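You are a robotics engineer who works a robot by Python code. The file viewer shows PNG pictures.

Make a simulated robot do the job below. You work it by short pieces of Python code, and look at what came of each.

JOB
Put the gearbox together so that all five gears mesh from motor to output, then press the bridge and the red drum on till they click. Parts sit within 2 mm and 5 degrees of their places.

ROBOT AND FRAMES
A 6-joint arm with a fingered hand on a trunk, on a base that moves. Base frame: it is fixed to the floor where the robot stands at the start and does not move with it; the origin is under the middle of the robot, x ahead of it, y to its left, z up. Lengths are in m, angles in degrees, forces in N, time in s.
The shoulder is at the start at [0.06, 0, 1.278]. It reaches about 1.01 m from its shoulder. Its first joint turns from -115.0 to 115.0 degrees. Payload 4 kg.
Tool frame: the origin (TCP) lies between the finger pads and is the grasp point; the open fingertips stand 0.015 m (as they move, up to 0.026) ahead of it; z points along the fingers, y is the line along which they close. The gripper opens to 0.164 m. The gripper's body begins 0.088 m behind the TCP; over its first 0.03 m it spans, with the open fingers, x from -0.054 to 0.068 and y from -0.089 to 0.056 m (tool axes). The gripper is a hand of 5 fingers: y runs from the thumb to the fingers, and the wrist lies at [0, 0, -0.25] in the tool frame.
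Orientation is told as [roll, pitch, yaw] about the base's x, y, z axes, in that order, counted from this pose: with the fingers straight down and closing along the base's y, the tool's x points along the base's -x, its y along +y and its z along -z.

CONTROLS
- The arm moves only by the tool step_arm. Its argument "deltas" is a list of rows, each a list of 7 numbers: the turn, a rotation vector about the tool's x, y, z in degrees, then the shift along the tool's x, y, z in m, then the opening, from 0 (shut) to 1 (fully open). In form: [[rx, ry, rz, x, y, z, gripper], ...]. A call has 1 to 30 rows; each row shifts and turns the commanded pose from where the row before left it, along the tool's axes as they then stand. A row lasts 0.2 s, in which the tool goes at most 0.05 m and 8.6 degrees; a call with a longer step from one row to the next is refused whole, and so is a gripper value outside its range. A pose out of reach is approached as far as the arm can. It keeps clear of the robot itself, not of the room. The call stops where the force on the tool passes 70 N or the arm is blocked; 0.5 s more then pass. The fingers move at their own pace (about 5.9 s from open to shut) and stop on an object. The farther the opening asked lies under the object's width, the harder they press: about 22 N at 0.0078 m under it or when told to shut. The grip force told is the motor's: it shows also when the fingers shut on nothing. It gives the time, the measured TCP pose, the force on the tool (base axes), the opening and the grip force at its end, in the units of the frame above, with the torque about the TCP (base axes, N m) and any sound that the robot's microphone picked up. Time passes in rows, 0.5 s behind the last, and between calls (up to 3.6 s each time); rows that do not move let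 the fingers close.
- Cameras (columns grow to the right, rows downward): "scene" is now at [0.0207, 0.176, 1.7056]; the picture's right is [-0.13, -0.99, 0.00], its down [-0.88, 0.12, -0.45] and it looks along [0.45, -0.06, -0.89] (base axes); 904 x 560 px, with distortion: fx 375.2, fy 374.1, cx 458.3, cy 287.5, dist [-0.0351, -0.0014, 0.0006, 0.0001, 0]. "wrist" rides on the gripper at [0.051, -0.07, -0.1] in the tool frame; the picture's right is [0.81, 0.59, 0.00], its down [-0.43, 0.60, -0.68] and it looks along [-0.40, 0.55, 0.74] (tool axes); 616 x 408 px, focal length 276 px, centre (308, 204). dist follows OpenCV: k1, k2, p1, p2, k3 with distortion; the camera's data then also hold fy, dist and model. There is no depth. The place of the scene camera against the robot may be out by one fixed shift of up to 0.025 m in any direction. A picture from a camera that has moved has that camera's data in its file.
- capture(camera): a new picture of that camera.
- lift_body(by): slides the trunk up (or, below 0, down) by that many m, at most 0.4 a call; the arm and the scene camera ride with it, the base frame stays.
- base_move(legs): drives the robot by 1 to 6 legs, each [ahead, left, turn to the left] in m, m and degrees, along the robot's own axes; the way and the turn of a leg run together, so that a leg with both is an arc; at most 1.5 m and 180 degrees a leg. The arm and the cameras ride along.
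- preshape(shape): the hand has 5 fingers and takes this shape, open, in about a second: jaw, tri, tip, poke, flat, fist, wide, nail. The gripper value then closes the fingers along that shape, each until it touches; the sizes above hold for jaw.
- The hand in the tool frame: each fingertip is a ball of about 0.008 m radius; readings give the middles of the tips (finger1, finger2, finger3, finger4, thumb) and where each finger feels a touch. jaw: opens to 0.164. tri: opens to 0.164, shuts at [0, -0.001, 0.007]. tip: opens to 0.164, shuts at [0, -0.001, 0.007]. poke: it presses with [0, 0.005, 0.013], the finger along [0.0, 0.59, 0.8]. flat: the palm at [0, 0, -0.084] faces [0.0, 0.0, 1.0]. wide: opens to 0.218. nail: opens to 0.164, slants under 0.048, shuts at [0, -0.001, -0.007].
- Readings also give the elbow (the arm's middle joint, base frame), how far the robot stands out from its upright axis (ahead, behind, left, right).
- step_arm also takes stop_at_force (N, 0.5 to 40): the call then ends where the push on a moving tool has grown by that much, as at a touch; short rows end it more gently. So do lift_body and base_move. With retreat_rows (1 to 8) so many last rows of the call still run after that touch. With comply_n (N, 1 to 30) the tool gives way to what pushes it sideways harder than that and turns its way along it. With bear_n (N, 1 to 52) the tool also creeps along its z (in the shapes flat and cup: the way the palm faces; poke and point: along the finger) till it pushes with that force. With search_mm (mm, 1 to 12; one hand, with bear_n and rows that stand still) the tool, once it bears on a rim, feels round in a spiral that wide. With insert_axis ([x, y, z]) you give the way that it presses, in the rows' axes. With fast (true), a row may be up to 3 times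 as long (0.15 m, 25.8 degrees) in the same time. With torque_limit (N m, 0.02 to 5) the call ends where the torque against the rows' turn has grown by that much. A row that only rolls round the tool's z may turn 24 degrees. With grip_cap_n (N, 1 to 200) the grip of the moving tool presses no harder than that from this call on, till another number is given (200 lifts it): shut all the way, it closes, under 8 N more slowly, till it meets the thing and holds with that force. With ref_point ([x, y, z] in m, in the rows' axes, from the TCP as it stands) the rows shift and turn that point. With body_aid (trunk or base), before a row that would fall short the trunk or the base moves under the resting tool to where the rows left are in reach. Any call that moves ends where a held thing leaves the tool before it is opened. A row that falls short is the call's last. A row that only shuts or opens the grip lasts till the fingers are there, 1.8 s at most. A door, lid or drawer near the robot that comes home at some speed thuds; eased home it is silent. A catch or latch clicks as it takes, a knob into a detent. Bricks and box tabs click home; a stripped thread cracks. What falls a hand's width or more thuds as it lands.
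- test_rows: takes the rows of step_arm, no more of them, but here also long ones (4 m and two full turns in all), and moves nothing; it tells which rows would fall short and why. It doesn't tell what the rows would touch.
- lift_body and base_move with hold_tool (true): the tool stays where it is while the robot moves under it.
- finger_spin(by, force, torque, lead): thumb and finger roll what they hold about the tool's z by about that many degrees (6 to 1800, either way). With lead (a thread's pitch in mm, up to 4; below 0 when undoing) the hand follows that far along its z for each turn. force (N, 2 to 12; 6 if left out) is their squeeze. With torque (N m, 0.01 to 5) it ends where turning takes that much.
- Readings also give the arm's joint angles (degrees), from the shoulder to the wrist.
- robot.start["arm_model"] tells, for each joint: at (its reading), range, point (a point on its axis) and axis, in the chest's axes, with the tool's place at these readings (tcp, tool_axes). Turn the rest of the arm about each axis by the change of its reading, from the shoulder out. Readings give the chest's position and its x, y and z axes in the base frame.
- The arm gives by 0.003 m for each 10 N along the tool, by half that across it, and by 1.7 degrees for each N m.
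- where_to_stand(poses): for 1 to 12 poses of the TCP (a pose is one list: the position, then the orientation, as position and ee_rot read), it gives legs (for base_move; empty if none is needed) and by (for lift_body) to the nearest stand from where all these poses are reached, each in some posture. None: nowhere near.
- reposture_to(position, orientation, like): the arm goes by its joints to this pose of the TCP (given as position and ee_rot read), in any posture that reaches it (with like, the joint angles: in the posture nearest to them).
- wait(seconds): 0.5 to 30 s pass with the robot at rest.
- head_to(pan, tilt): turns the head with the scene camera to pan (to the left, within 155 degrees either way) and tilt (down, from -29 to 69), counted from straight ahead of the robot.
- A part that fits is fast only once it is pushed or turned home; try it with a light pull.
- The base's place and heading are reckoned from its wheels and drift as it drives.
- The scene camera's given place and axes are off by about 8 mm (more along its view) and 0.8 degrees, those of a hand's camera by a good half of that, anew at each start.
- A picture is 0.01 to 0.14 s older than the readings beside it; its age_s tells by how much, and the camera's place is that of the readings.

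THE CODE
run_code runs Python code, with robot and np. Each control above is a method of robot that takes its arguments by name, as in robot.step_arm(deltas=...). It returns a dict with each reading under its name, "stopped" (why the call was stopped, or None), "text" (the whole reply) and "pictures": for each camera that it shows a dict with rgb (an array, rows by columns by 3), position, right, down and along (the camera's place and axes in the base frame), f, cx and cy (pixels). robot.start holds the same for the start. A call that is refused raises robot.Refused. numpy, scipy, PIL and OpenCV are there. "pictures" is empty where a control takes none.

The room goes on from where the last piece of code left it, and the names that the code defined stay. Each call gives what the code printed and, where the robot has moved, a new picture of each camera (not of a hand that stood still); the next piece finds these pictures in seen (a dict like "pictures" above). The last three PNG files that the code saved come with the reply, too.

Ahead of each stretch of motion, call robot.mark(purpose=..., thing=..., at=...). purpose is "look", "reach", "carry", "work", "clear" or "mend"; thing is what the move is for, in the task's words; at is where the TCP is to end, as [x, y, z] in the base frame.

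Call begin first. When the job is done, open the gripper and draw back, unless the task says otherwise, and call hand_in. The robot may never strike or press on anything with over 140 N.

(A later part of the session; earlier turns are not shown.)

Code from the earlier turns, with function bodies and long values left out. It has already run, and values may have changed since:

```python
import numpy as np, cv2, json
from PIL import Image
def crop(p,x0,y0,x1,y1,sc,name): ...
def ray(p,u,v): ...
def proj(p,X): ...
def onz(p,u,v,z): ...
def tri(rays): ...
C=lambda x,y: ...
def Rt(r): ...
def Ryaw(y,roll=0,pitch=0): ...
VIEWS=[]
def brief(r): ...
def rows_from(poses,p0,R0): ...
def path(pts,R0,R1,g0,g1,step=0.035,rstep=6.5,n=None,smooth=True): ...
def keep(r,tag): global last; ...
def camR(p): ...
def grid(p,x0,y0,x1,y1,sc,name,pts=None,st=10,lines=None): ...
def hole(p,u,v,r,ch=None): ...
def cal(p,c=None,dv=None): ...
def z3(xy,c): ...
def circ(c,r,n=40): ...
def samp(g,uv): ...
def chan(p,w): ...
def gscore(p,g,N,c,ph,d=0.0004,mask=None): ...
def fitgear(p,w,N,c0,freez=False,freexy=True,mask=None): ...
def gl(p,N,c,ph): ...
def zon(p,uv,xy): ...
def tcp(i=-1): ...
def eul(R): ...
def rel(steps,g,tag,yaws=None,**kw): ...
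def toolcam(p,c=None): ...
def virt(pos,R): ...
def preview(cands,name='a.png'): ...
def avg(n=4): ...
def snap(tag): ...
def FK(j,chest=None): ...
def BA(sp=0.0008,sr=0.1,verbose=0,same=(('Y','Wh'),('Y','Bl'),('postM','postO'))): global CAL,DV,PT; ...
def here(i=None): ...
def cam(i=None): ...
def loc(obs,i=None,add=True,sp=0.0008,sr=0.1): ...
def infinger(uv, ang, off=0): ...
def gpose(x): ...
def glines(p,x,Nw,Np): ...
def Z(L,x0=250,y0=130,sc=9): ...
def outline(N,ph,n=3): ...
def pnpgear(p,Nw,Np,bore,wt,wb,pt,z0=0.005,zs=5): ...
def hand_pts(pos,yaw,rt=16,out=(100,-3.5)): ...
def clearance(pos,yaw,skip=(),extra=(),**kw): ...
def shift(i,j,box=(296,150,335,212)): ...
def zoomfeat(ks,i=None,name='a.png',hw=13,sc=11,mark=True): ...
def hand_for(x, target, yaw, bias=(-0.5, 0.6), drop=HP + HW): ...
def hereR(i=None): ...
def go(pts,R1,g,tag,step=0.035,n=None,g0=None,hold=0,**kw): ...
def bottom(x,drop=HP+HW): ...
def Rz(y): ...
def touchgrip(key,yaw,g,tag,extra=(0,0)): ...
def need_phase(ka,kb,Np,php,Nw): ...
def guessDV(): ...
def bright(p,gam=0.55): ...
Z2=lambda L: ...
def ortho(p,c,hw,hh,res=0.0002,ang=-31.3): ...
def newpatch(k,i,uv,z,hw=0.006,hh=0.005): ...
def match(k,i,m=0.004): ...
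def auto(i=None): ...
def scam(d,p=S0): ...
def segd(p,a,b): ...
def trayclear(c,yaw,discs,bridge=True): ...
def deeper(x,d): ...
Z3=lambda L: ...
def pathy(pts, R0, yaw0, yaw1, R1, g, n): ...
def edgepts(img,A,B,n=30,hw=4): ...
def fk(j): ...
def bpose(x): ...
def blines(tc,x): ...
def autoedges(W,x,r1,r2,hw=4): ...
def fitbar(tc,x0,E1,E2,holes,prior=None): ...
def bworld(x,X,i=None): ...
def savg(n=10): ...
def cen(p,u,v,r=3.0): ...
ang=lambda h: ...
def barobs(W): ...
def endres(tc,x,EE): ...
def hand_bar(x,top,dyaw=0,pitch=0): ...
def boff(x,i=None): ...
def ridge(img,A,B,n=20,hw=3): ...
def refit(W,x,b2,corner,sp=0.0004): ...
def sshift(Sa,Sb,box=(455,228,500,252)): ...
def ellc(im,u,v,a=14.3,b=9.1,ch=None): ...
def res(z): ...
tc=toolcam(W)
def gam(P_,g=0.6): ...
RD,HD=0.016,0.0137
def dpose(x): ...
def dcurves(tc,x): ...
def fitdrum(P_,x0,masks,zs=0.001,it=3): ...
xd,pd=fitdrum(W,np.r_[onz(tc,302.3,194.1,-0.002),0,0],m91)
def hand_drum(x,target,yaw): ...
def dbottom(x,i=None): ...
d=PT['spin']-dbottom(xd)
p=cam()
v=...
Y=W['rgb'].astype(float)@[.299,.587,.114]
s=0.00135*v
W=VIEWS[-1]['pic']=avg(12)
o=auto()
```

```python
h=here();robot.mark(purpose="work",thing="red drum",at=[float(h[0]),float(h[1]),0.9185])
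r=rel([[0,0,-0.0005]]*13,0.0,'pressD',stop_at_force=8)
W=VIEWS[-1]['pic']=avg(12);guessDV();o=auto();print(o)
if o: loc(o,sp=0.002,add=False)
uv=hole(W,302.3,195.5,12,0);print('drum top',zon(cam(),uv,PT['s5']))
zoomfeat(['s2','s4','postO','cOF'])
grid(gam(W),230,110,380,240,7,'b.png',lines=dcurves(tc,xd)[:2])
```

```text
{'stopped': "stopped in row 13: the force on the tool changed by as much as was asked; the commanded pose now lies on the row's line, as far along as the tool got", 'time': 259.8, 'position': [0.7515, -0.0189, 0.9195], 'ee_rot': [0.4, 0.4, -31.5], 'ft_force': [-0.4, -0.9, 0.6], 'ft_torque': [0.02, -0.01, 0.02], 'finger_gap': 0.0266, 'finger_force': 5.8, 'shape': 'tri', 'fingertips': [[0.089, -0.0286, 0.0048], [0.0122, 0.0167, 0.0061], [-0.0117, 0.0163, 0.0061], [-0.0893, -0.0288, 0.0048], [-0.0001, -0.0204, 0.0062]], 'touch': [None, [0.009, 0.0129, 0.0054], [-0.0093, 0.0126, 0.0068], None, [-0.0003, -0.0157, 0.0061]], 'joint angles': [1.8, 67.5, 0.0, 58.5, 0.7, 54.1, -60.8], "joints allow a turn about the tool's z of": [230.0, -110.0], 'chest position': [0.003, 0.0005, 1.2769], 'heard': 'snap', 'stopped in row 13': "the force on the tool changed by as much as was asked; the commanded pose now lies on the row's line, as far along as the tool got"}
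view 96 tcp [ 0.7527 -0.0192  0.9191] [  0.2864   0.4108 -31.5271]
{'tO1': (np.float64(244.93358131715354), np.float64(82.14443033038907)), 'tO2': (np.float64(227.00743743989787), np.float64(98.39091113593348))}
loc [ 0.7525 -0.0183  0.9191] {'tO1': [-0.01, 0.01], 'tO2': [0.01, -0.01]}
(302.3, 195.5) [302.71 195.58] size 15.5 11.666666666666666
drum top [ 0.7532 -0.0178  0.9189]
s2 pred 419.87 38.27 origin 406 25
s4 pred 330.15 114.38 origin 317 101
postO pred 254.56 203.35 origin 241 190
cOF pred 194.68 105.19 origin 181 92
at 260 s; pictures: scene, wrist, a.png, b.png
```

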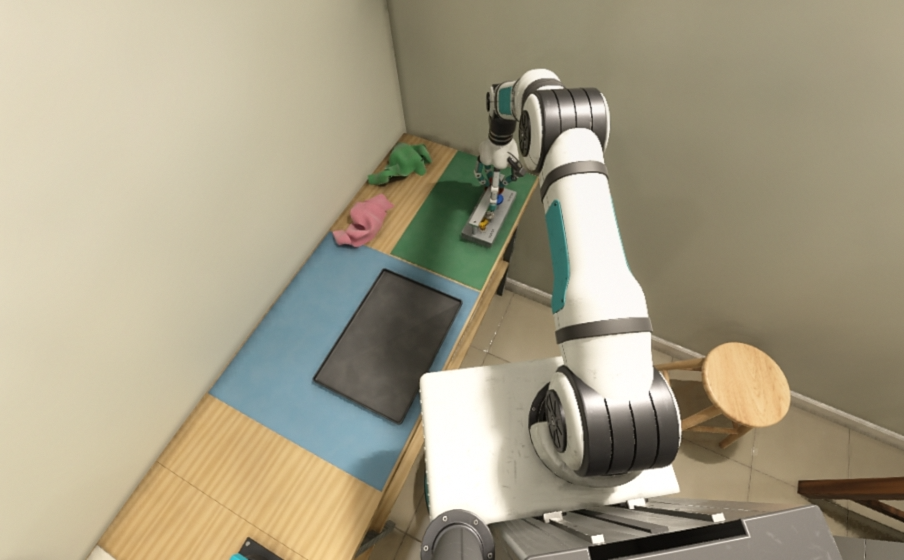

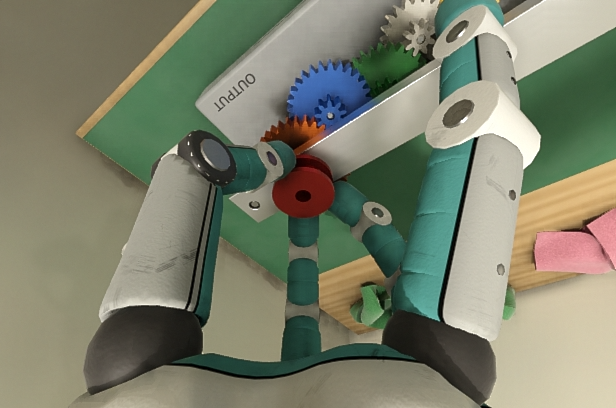

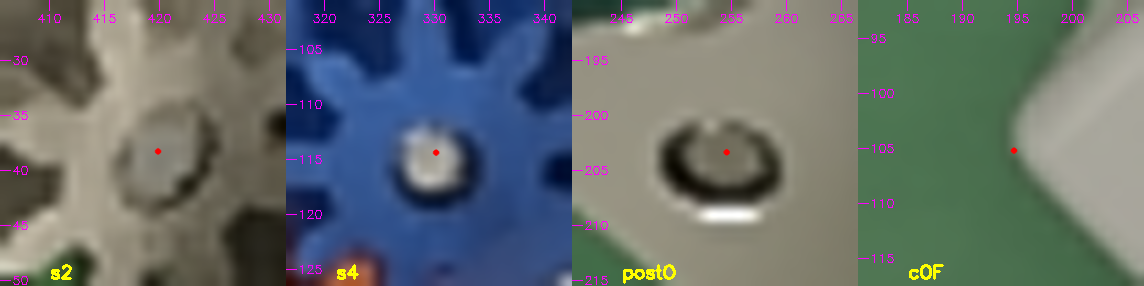

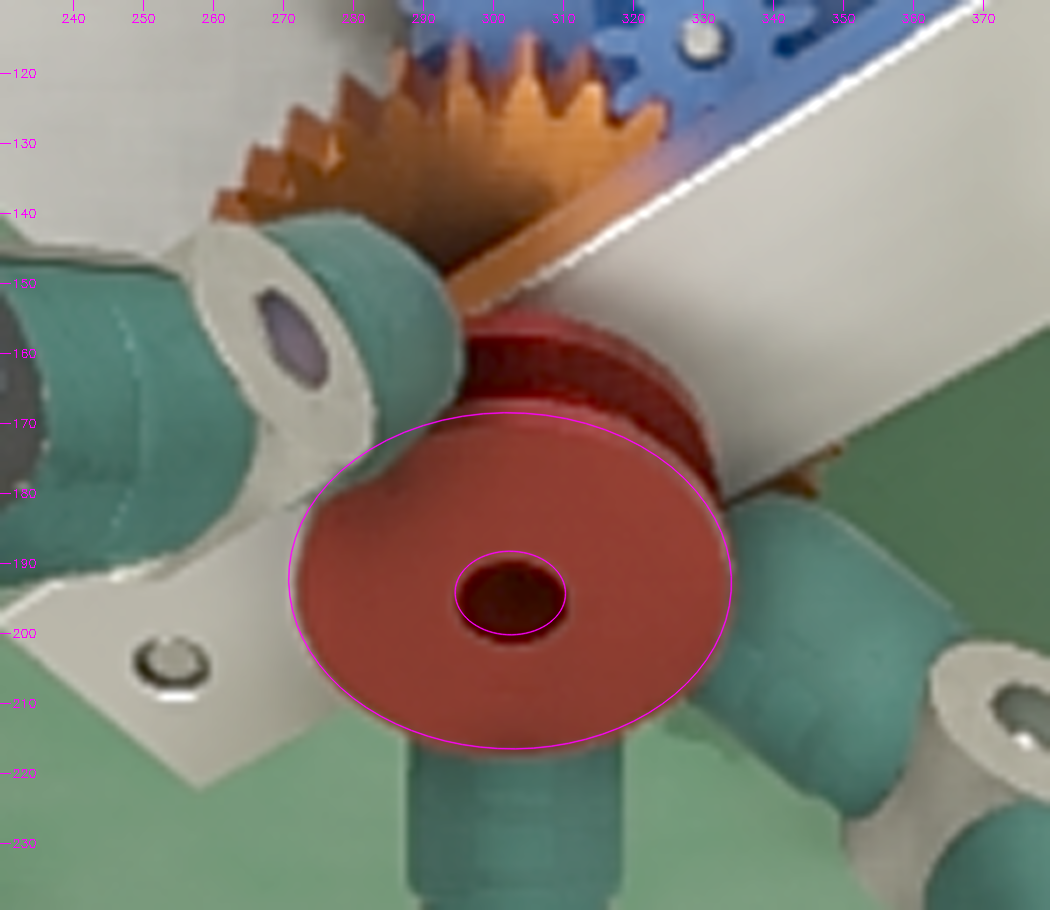

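```python
loc({**o,'s2':(420.2,38.7),'s4':(329.9,115.1),'postO':(254.1,203.6)},sp=0.002);print('drum top',zon(cam(),uv,PT['s5']))
r=rel([[0,0,0.0005]]*9,0.0,'pullD',stop_at_force=3.5)
W=VIEWS[-1]['pic']=avg(12);guessDV();o=auto();print(o)
if o: loc(o,sp=0.002,add=False)
uv=hole(W,302.3,195,12,0);print('drum top',zon(cam(),uv,PT['s5']))
zoomfeat(['s2','s4','postO','cOF'])
grid(gam(W),230,90,380,240,7,'b.png',lines=dcurves(tc,xd)[:2])
```

```text
loc [ 0.7524 -0.0183  0.9188] {'tO1': [-0.01, 0.05], 'tO2': [-0.03, 0.02], 's2': [-0.1, -0.11], 's4': [0.26, -0.45], 'postO': [0.31, -0.08]}
drum top [ 0.7532 -0.0178  0.9187]
{'stopped': "stopped in row 9: the force on the tool changed by as much as was asked; the commanded pose now lies on the row's line, as far along as the tool got", 'time': 262.4, 'position': [0.7524, -0.0191, 0.922], 'ee_rot': [0.8, 0.6, -31.4], 'ft_force': [0.2, 0.2, -0.5], 'ft_torque': [-0.01, -0.01, 0.01], 'finger_gap': 0.0264, 'finger_force': 6.1, 'shape': 'tri', 'fingertips': [[0.089, -0.0286, 0.0048], [0.0122, 0.0167, 0.0061], [-0.0117, 0.0163, 0.0061], [-0.0893, -0.0288, 0.0048], [-0.0001, -0.0204, 0.0062]], 'touch': [None, [0.0086, 0.0113, 0.0047], [-0.0083, 0.0122, 0.005], None, [0.0006, -0.0158, 0.0053]], 'joint angles': [2.0, 67.1, 0.0, 58.8, 1.3, 54.1, -61.3], "joints allow a turn about the tool's z of": [230.0, -110.0], 'chest position': [0.0035, 0.0005, 1.2769], 'stopped in row 9': "the force on the tool changed by as much as was asked; the commanded pose now lies on the row's line, as far along as the tool got"}
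view 97 tcp [ 0.7531 -0.0191  0.9215] [  0.7743   0.5523 -31.4374]
{'tO1': (np.float64(244.57680635802012), np.float64(80.91986588054613)), 'tO2': (np.float64(226.85244891785794), np.float64(97.0933218556929))}
loc [ 0.7523 -0.0183  0.9216] {'tO1': [0.03, 0.02], 'tO2': [-0.03, -0.02]}
(302.3, 195) [302.86 195.25] size 15.333333333333334 11.333333333333334
drum top [ 0.7531 -0.0177  0.9208]
s2 pred 417.44 37.54 origin 404 24
s4 pred 329.32 112.73 origin 316 99
postO pred 254.7 201.02 origin 241 188
cOF pred 194.66 103.89 origin 181 90
at 262 s; pictures: scene, wrist, a.png, b.png
```

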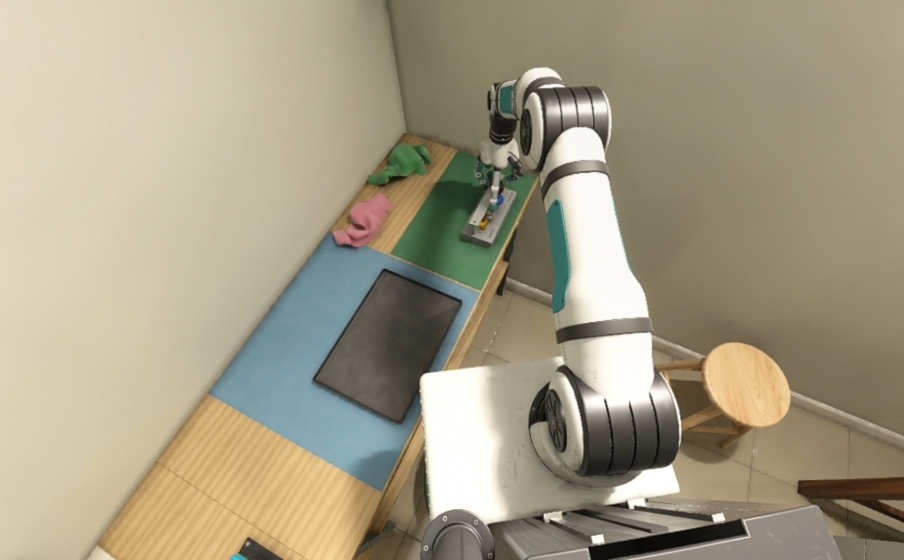

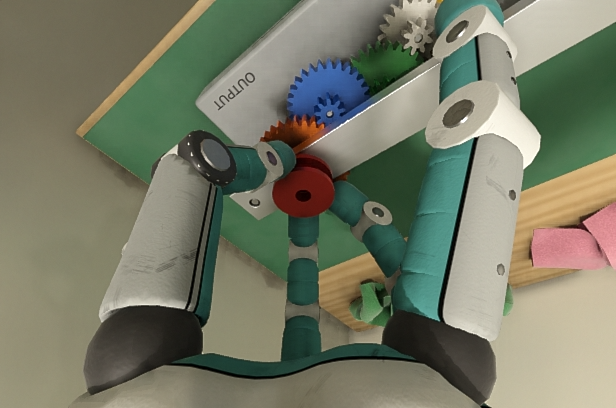

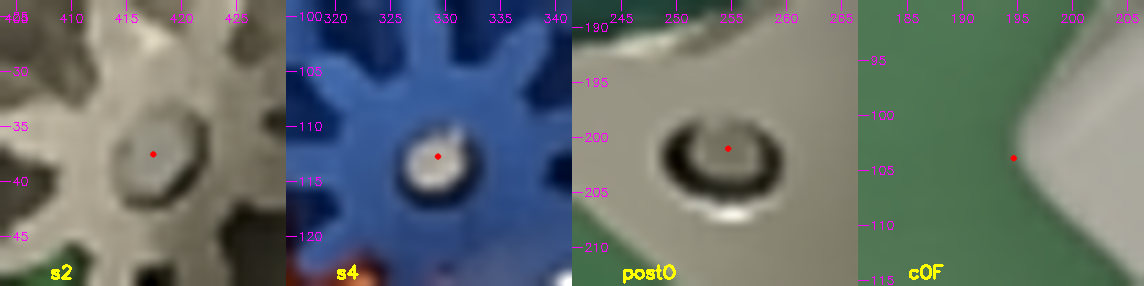

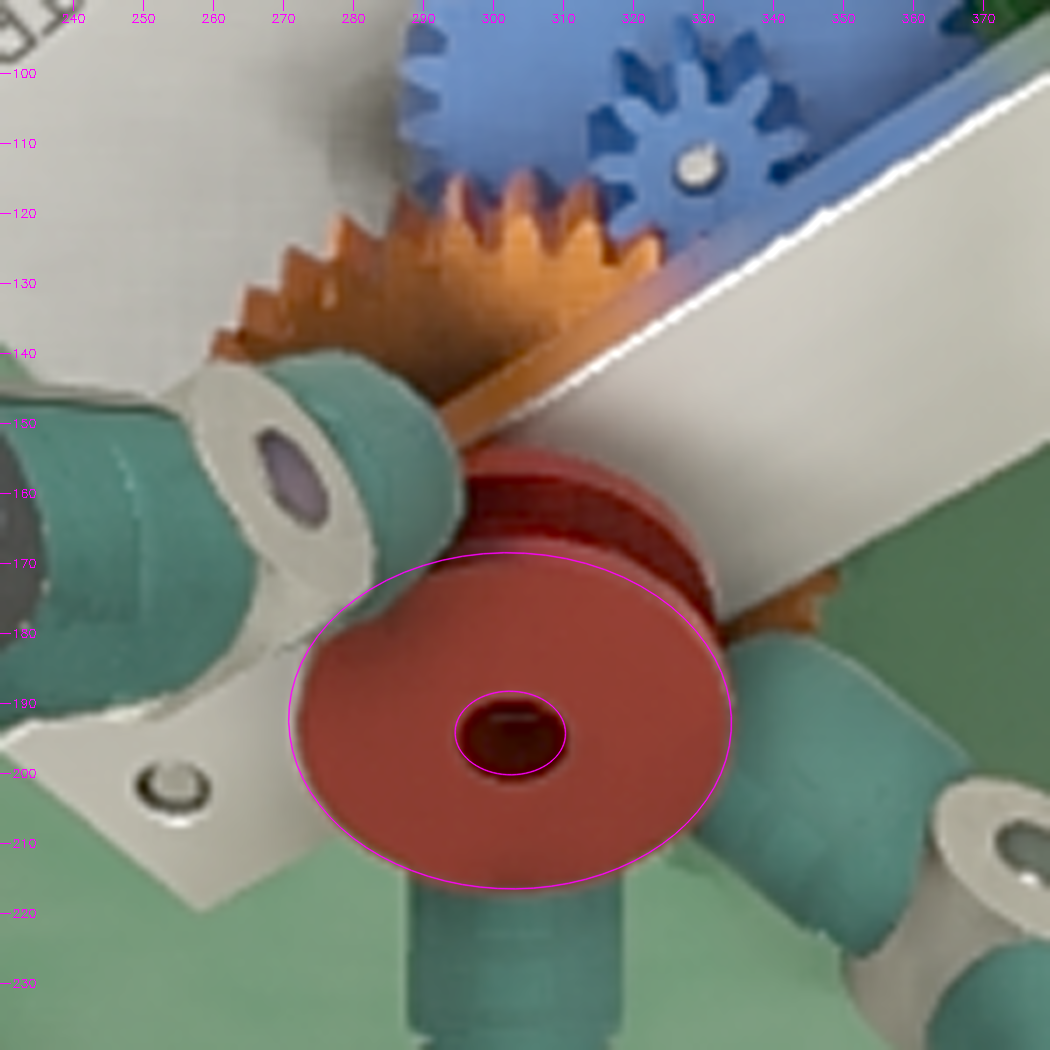

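```python
r=rel([[0,0,-0.0006]]*6,0.0,'backD',stop_at_force=3)
W=VIEWS[-1]['pic']=avg(12);guessDV();o=auto();print(o)
if o: loc(o,sp=0.002,add=False)
uv=hole(W,302.3,195,12,0);print('drum top',zon(cam(),uv,PT['s5']))
```

```text
{'stopped': "stopped in row 6: the force on the tool changed by as much as was asked; the commanded pose now lies on the row's line, as far along as the tool got", 'time': 264.3, 'position': [0.7526, -0.0192, 0.9189], 'ee_rot': [0.8, 0.6, -31.4], 'ft_force': [-0.1, -0.7, 0.0], 'ft_torque': [0.02, 0.01, 0.0], 'finger_gap': 0.026, 'finger_force': 5.9, 'shape': 'tri', 'fingertips': [[0.089, -0.0286, 0.0048], [0.0122, 0.0167, 0.0061], [-0.0113, 0.0161, 0.0063], [-0.0893, -0.0288, 0.0048], [-0.0001, -0.0204, 0.0062]], 'touch': [None, [0.0087, 0.012, 0.0051], [-0.0091, 0.0126, 0.0066], None, [-0.0008, -0.0166, 0.0061]], 'joint angles': [2.0, 67.4, 0.0, 58.5, 1.3, 54.1, -61.3], "joints allow a turn about the tool's z of": [230.0, -110.0], 'chest position': [0.0032, 0.0005, 1.2769], 'stopped in row 6': "the force on the tool changed by as much as was asked; the commanded pose now lies on the row's line, as far along as the tool got"}
view 98 tcp [ 0.753  -0.0182  0.9182] [  0.711   0.661 -31.439]
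{'tO1': (np.float64(244.00651241437285), np.float64(81.98353383080857)), 'tO2': (np.float64(226.03561267346987), np.float64(98.27543961722793))}
loc [ 0.7526 -0.0183  0.9188] {'tO1': [0.01, -0.01], 'tO2': [-0.01, 0.01]}
(302.3, 195) [302.83 195.45] size 15.5 11.5
drum top [ 0.7532 -0.0178  0.9186]
at 264 s; pictures: scene, wrist
```

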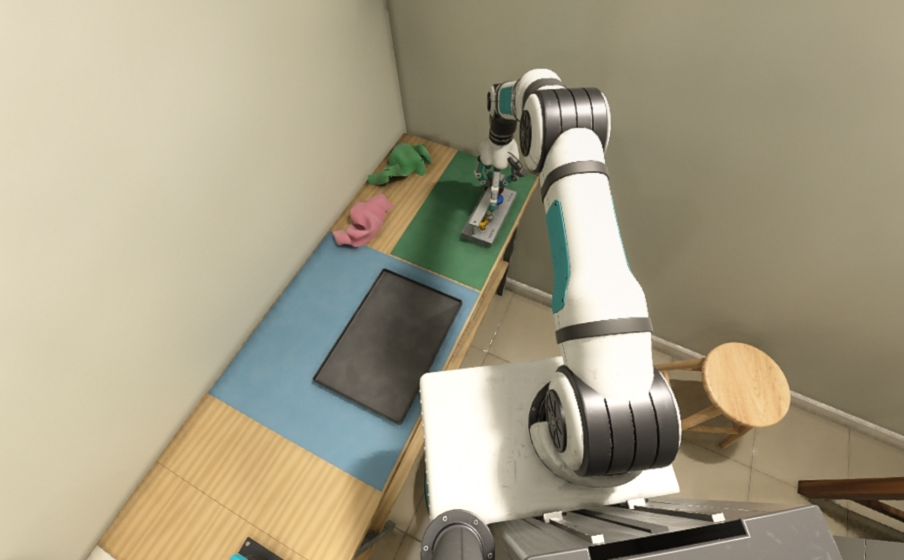

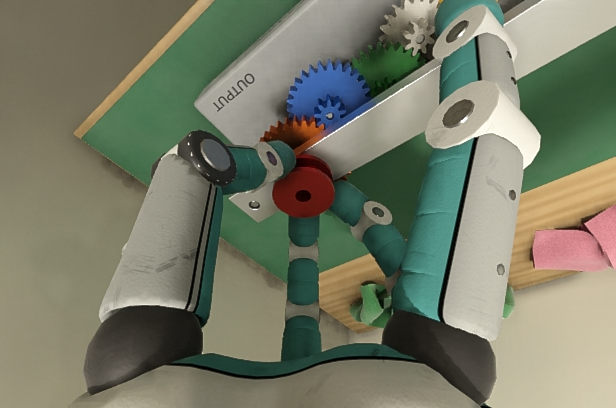

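```python
p0,R0=here(),hereR();end=np.array([0.62,-0.045,1.03])
robot.mark(purpose="clear",thing="red drum",at=list(map(float,end)))
ps=[(p0,R0,0.28)]*2+[(p0+[0,0,z],R0,g) for z,g in((.001,.30),(.004,.33),(.011,.36),(.021,.39))]
ps+=path([p0+[0,0,.021],p0+[0,0,.085],end],R0,R0,0.39,1.0,n=17)
r=robot.step_arm(deltas=rows_from(ps,p0,R0));keep(r,'done');brief(r);print(len(VIEWS)-1,tcp()[0])
W=VIEWS[-1]['pic']=avg(12);guessDV();o=auto();print(o)
if o: loc(o,sp=0.002,add=False)
p=cam();UV=proj(p,np.array([PT['postM'],PT['postO'],PT['tO1'],PT['tM1']]));print(UV)
x0_,y0_=np.maximum(UV.min(0).astype(int)-35,0);x1_,y1_=UV.max(0).astype(int)+35
grid(W,x0_,y0_,x1_,y1_,6,'a.png')
SE=savg();grid(SE,450,160,540,260,9,'b.png')
Image.fromarray(np.hstack([robot.start['pictures']['scene']['rgb'][100:560,150:600],SE['rgb'][100:560,150:600]])).resize((1800,920)).save('c.png')
```

```text
{'stopped': None, 'time': 270.4, 'position': [0.6194, -0.0443, 1.0303], 'ee_rot': [0.8, 0.6, -31.5], 'ft_force': [0.5, -0.3, -0.3], 'ft_torque': [0.01, -0.01, -0.01], 'finger_gap': 0.1411, 'finger_force': 0.0, 'shape': 'tri', 'fingertips': [[0.1127, -0.0353, -0.0101], [0.0485, 0.0657, 0.0066], [-0.0485, 0.0657, 0.0077], [-0.1122, -0.0356, -0.0115], [0.0002, -0.0808, 0.0071]], 'joint angles': [5.1, 37.0, 0.0, 97.4, 1.5, 45.8, -64.7], "joints allow a turn about the tool's z of": [230.0, -100.0], 'chest position': [0.0035, -0.0004, 1.2776]}
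99 [ 0.6192 -0.0444  1.0296]
{'tM1': (np.float64(356.77475886466107), np.float64(93.24417285847647)), 'tM2': (np.float64(341.9622723827612), np.float64(103.51556167477278))}
loc [ 0.6193 -0.0441  1.0301] {'tM1': [0.01, 0.02], 'tM2': [-0.01, -0.02]}
[[396.2307 144.7118]
 [257.9418 221.4182]
 [252.8909 161.4354]
 [356.7834  93.2602]]
at 271 s; pictures: scene, wrist, a.png, b.png, c.png
```

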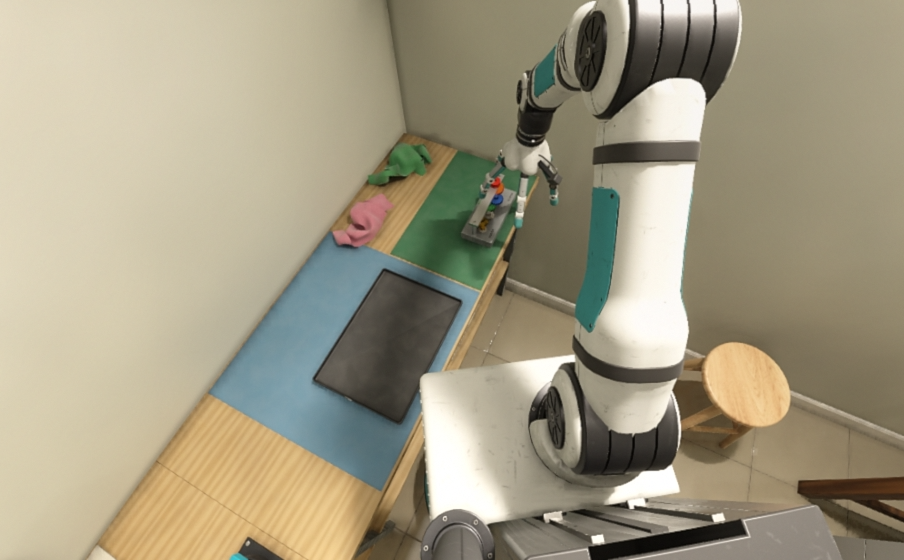

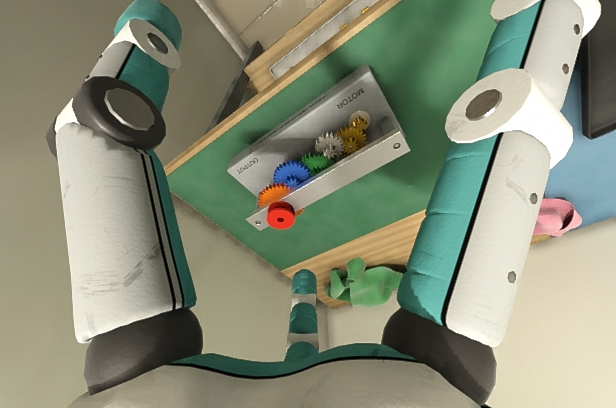

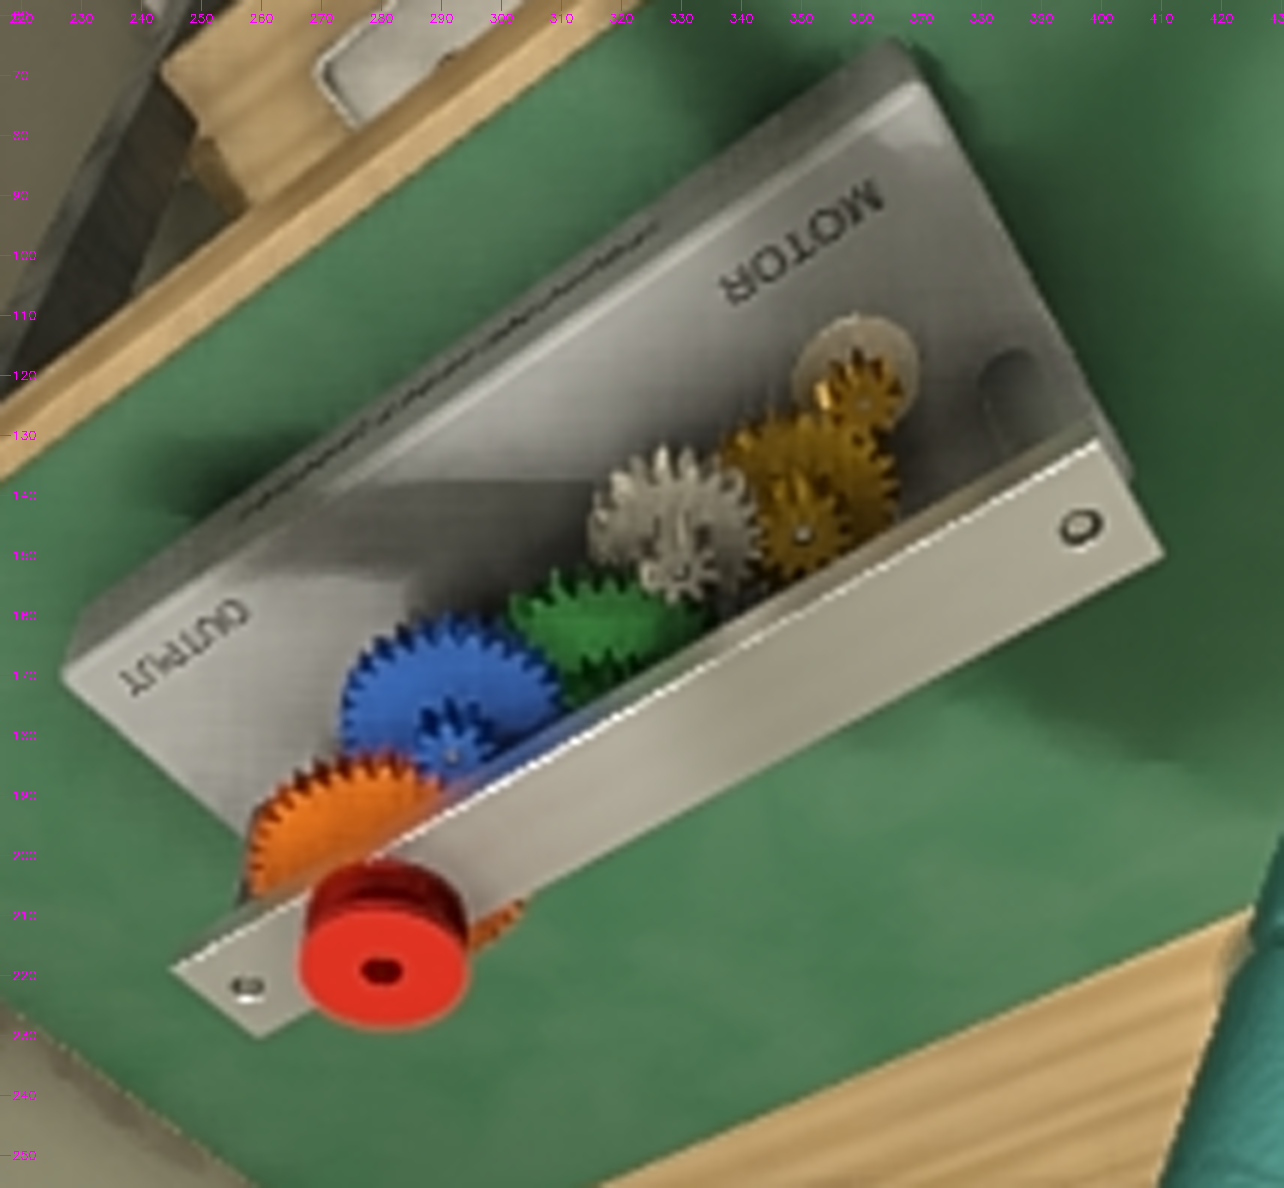

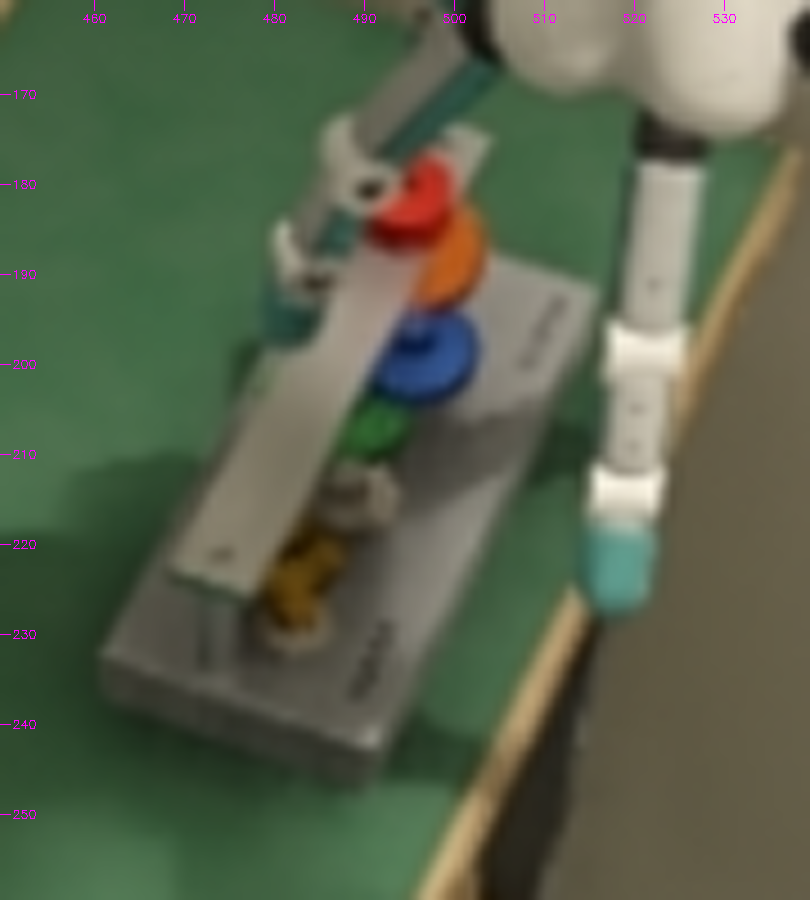

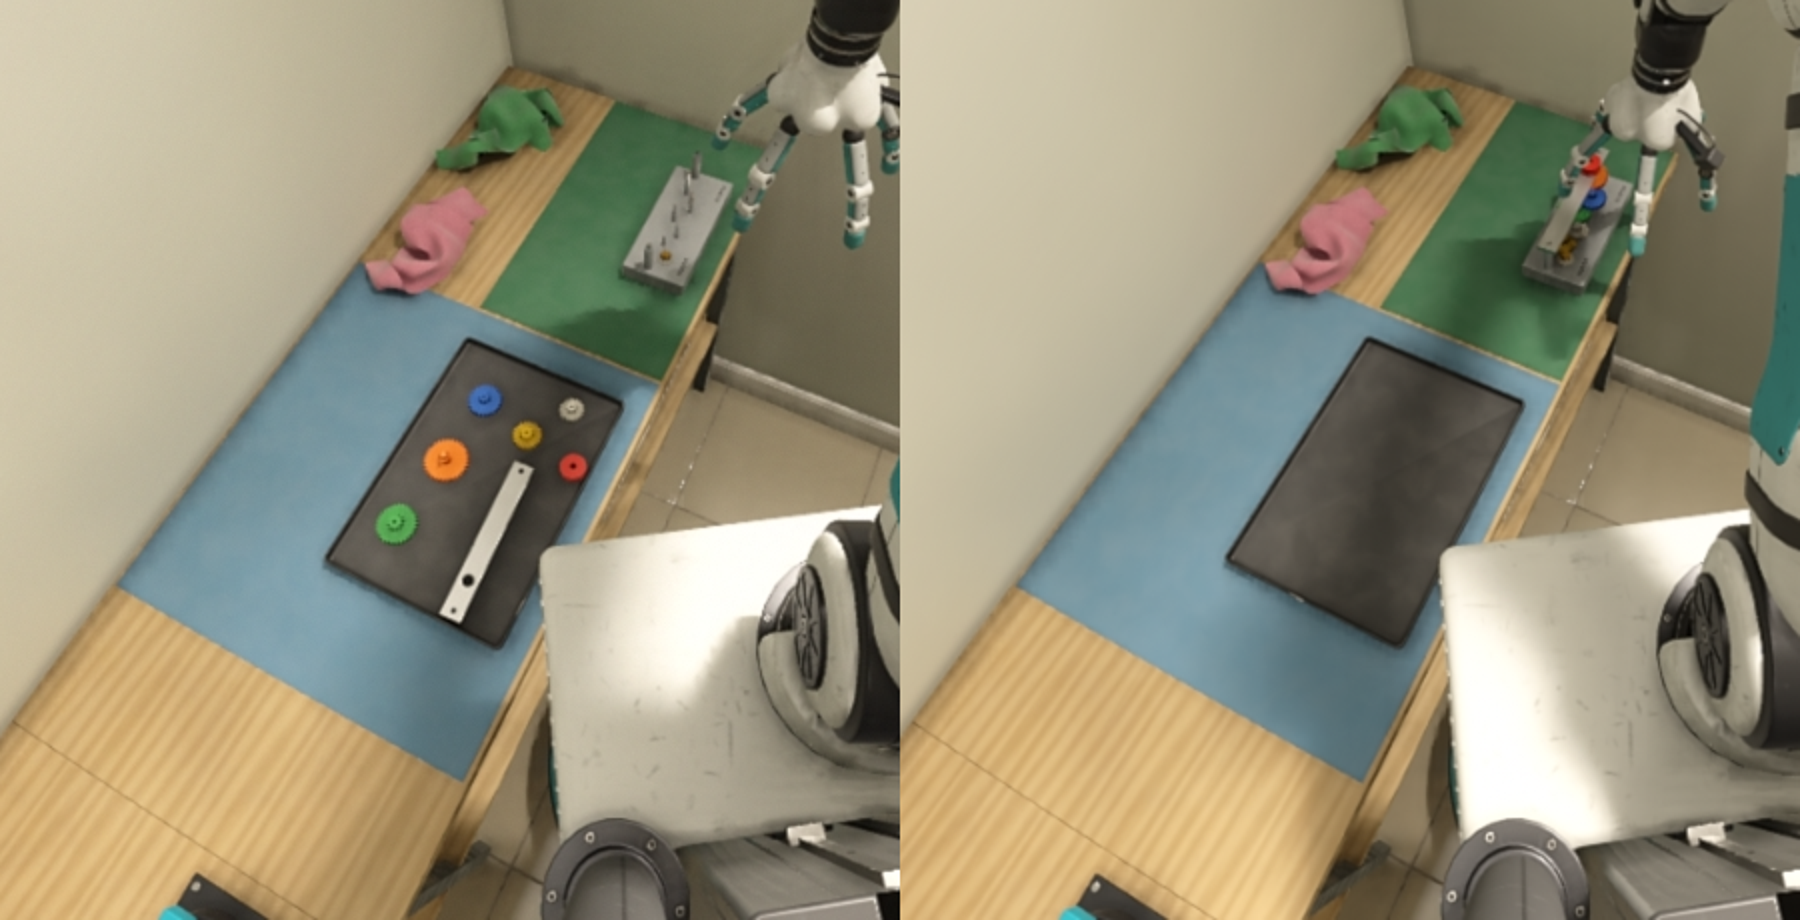

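```python
loc({**o,'s1':(350.2,146.3),'s2':(329.9,152.7),'s4':(291.8,183.0),'motor':(360.4,124.8)},sp=0.002);p=cam()
print('drum top',zon(p,hole(W,280.0,219.2,6,0),PT['s5']))
print('bridge holes',zon(p,(396.5,145.2),PT['postM']),zon(p,(257.6,222.1),PT['postO']))
L=[proj(p,circ(np.r_[PT[k][:2],z],(N+2)*0.00075)) for k,z,N in(('s1',.860,24),('s2',.868,20),('s3',.876,32),('s4',.884,28),('s5',.892,36))]+[proj(p,circ(np.r_[PT['s5'][:2],.918],RD))]
grid(W,240,105,415,240,7,'a.png',lines=L)
# label on the plate's front, rectified from pictures already taken
cF=PT['cOF'];cM=onz(p,368.5,71.5,0.85);e=(cF-cM);e[2]=0;Ln=np.linalg.norm(e);e/=Ln;ims=[]
for i in(0,1,99):
    c_=cam(i);a,b=np.meshgrid(np.linspace(0,Ln,1500),np.linspace(0.004,-0.034,240))
    uv=proj(c_,cM+a.reshape(-1,1)*e+b.reshape(-1,1)*np.array([0,0,1.])).astype(np.float32).reshape(240,1500,2)
    ims.append(cv2.remap(gam(c_)['rgb'],uv[...,0],uv[...,1],cv2.INTER_CUBIC))
Image.fromarray(np.vstack(ims)).save('b.png')
```

```text
loc [ 0.6194 -0.0439  1.0297] {'tM1': [-0.01, 0.01], 'tM2': [-0.05, -0.01], 's1': [0.01, -0.03], 's2': [-0.18, -0.57], 's4': [0.24, 0.19], 'motor': [0.23, 0.13]}
(280.0, 219.2) [280.2  219.39] size 6.666666666666667 4.166666666666667
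drum top [ 0.7531 -0.0176  0.9185]
bridge holes [0.6292 0.0577 0.9017] [ 0.7849 -0.0371  0.9019]
at 271 s; pictures: a.png, b.png
```

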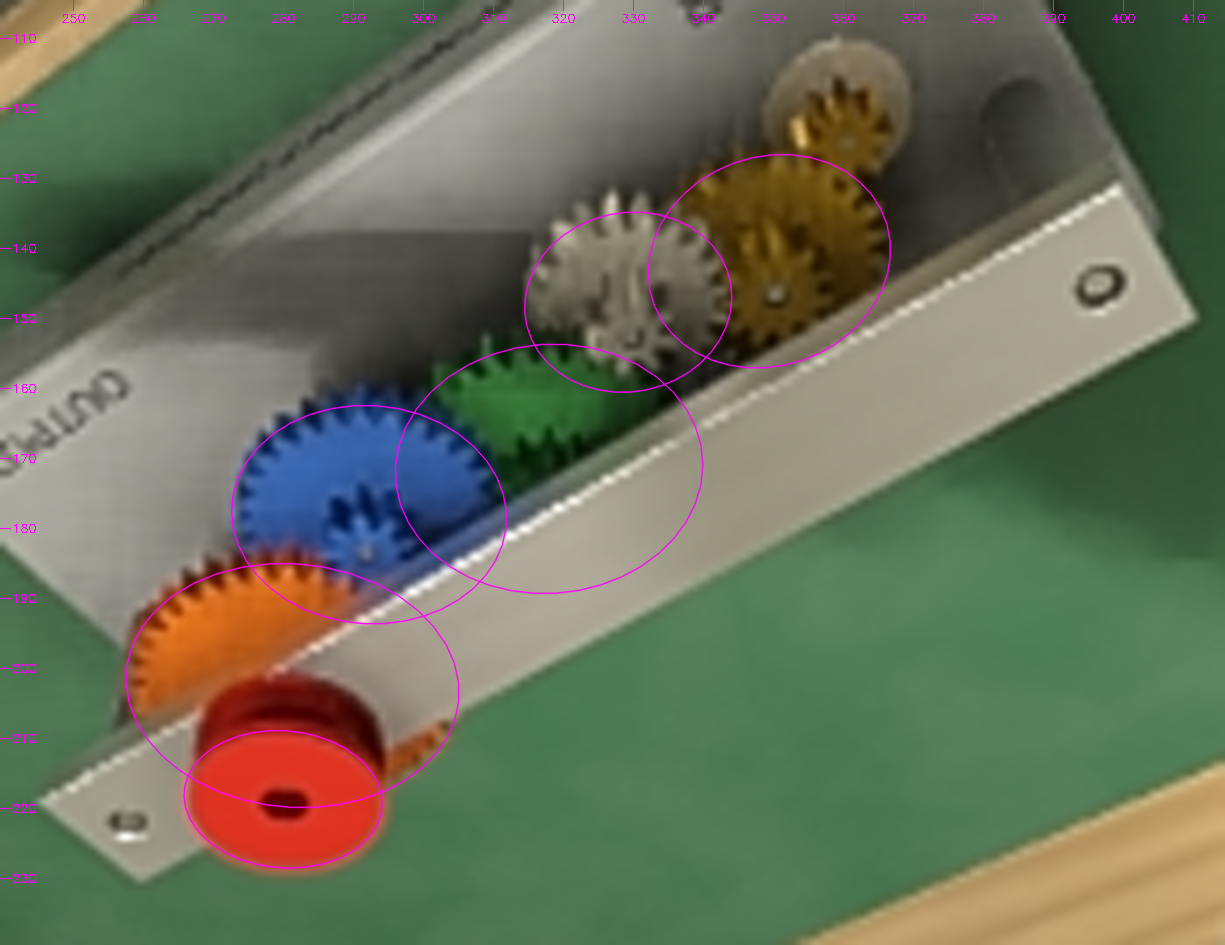

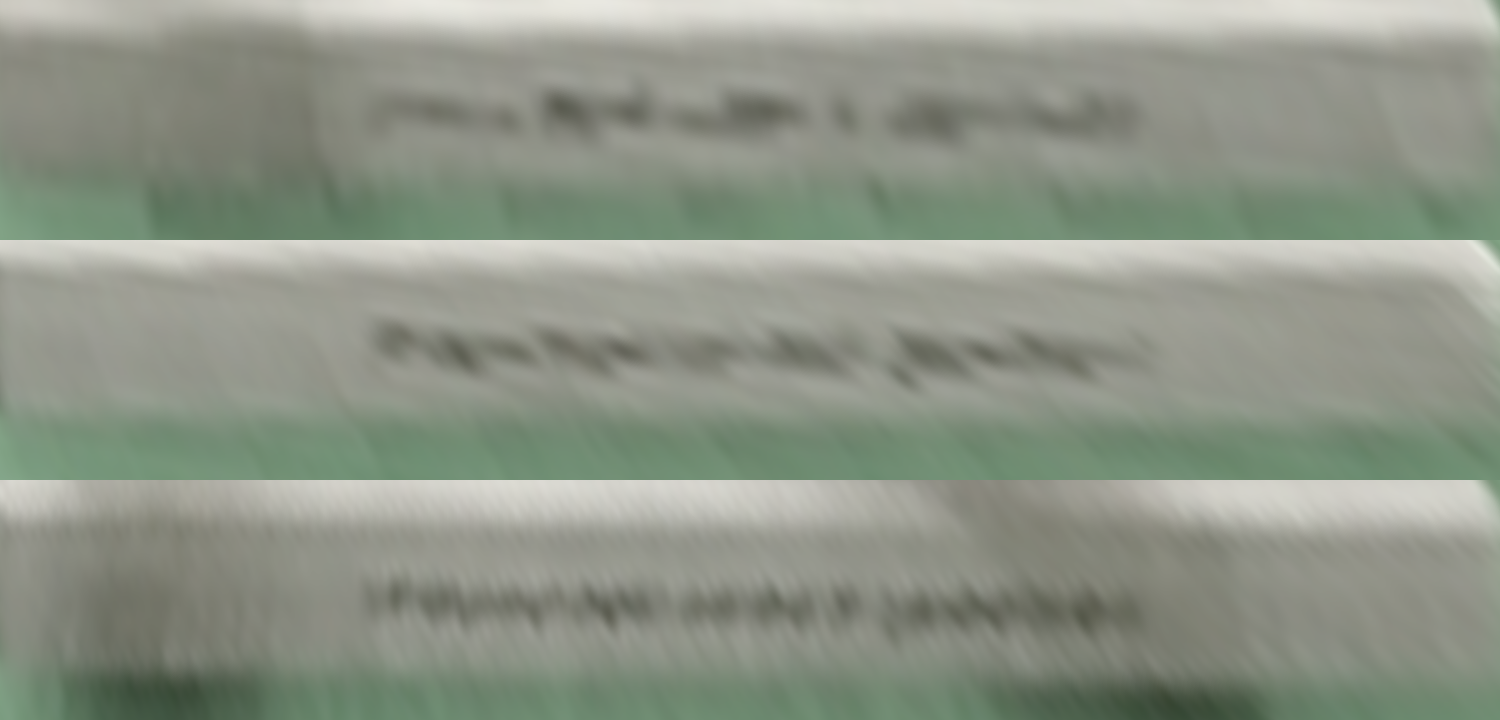

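Request:
hand_in()

```text
Handed in.
```

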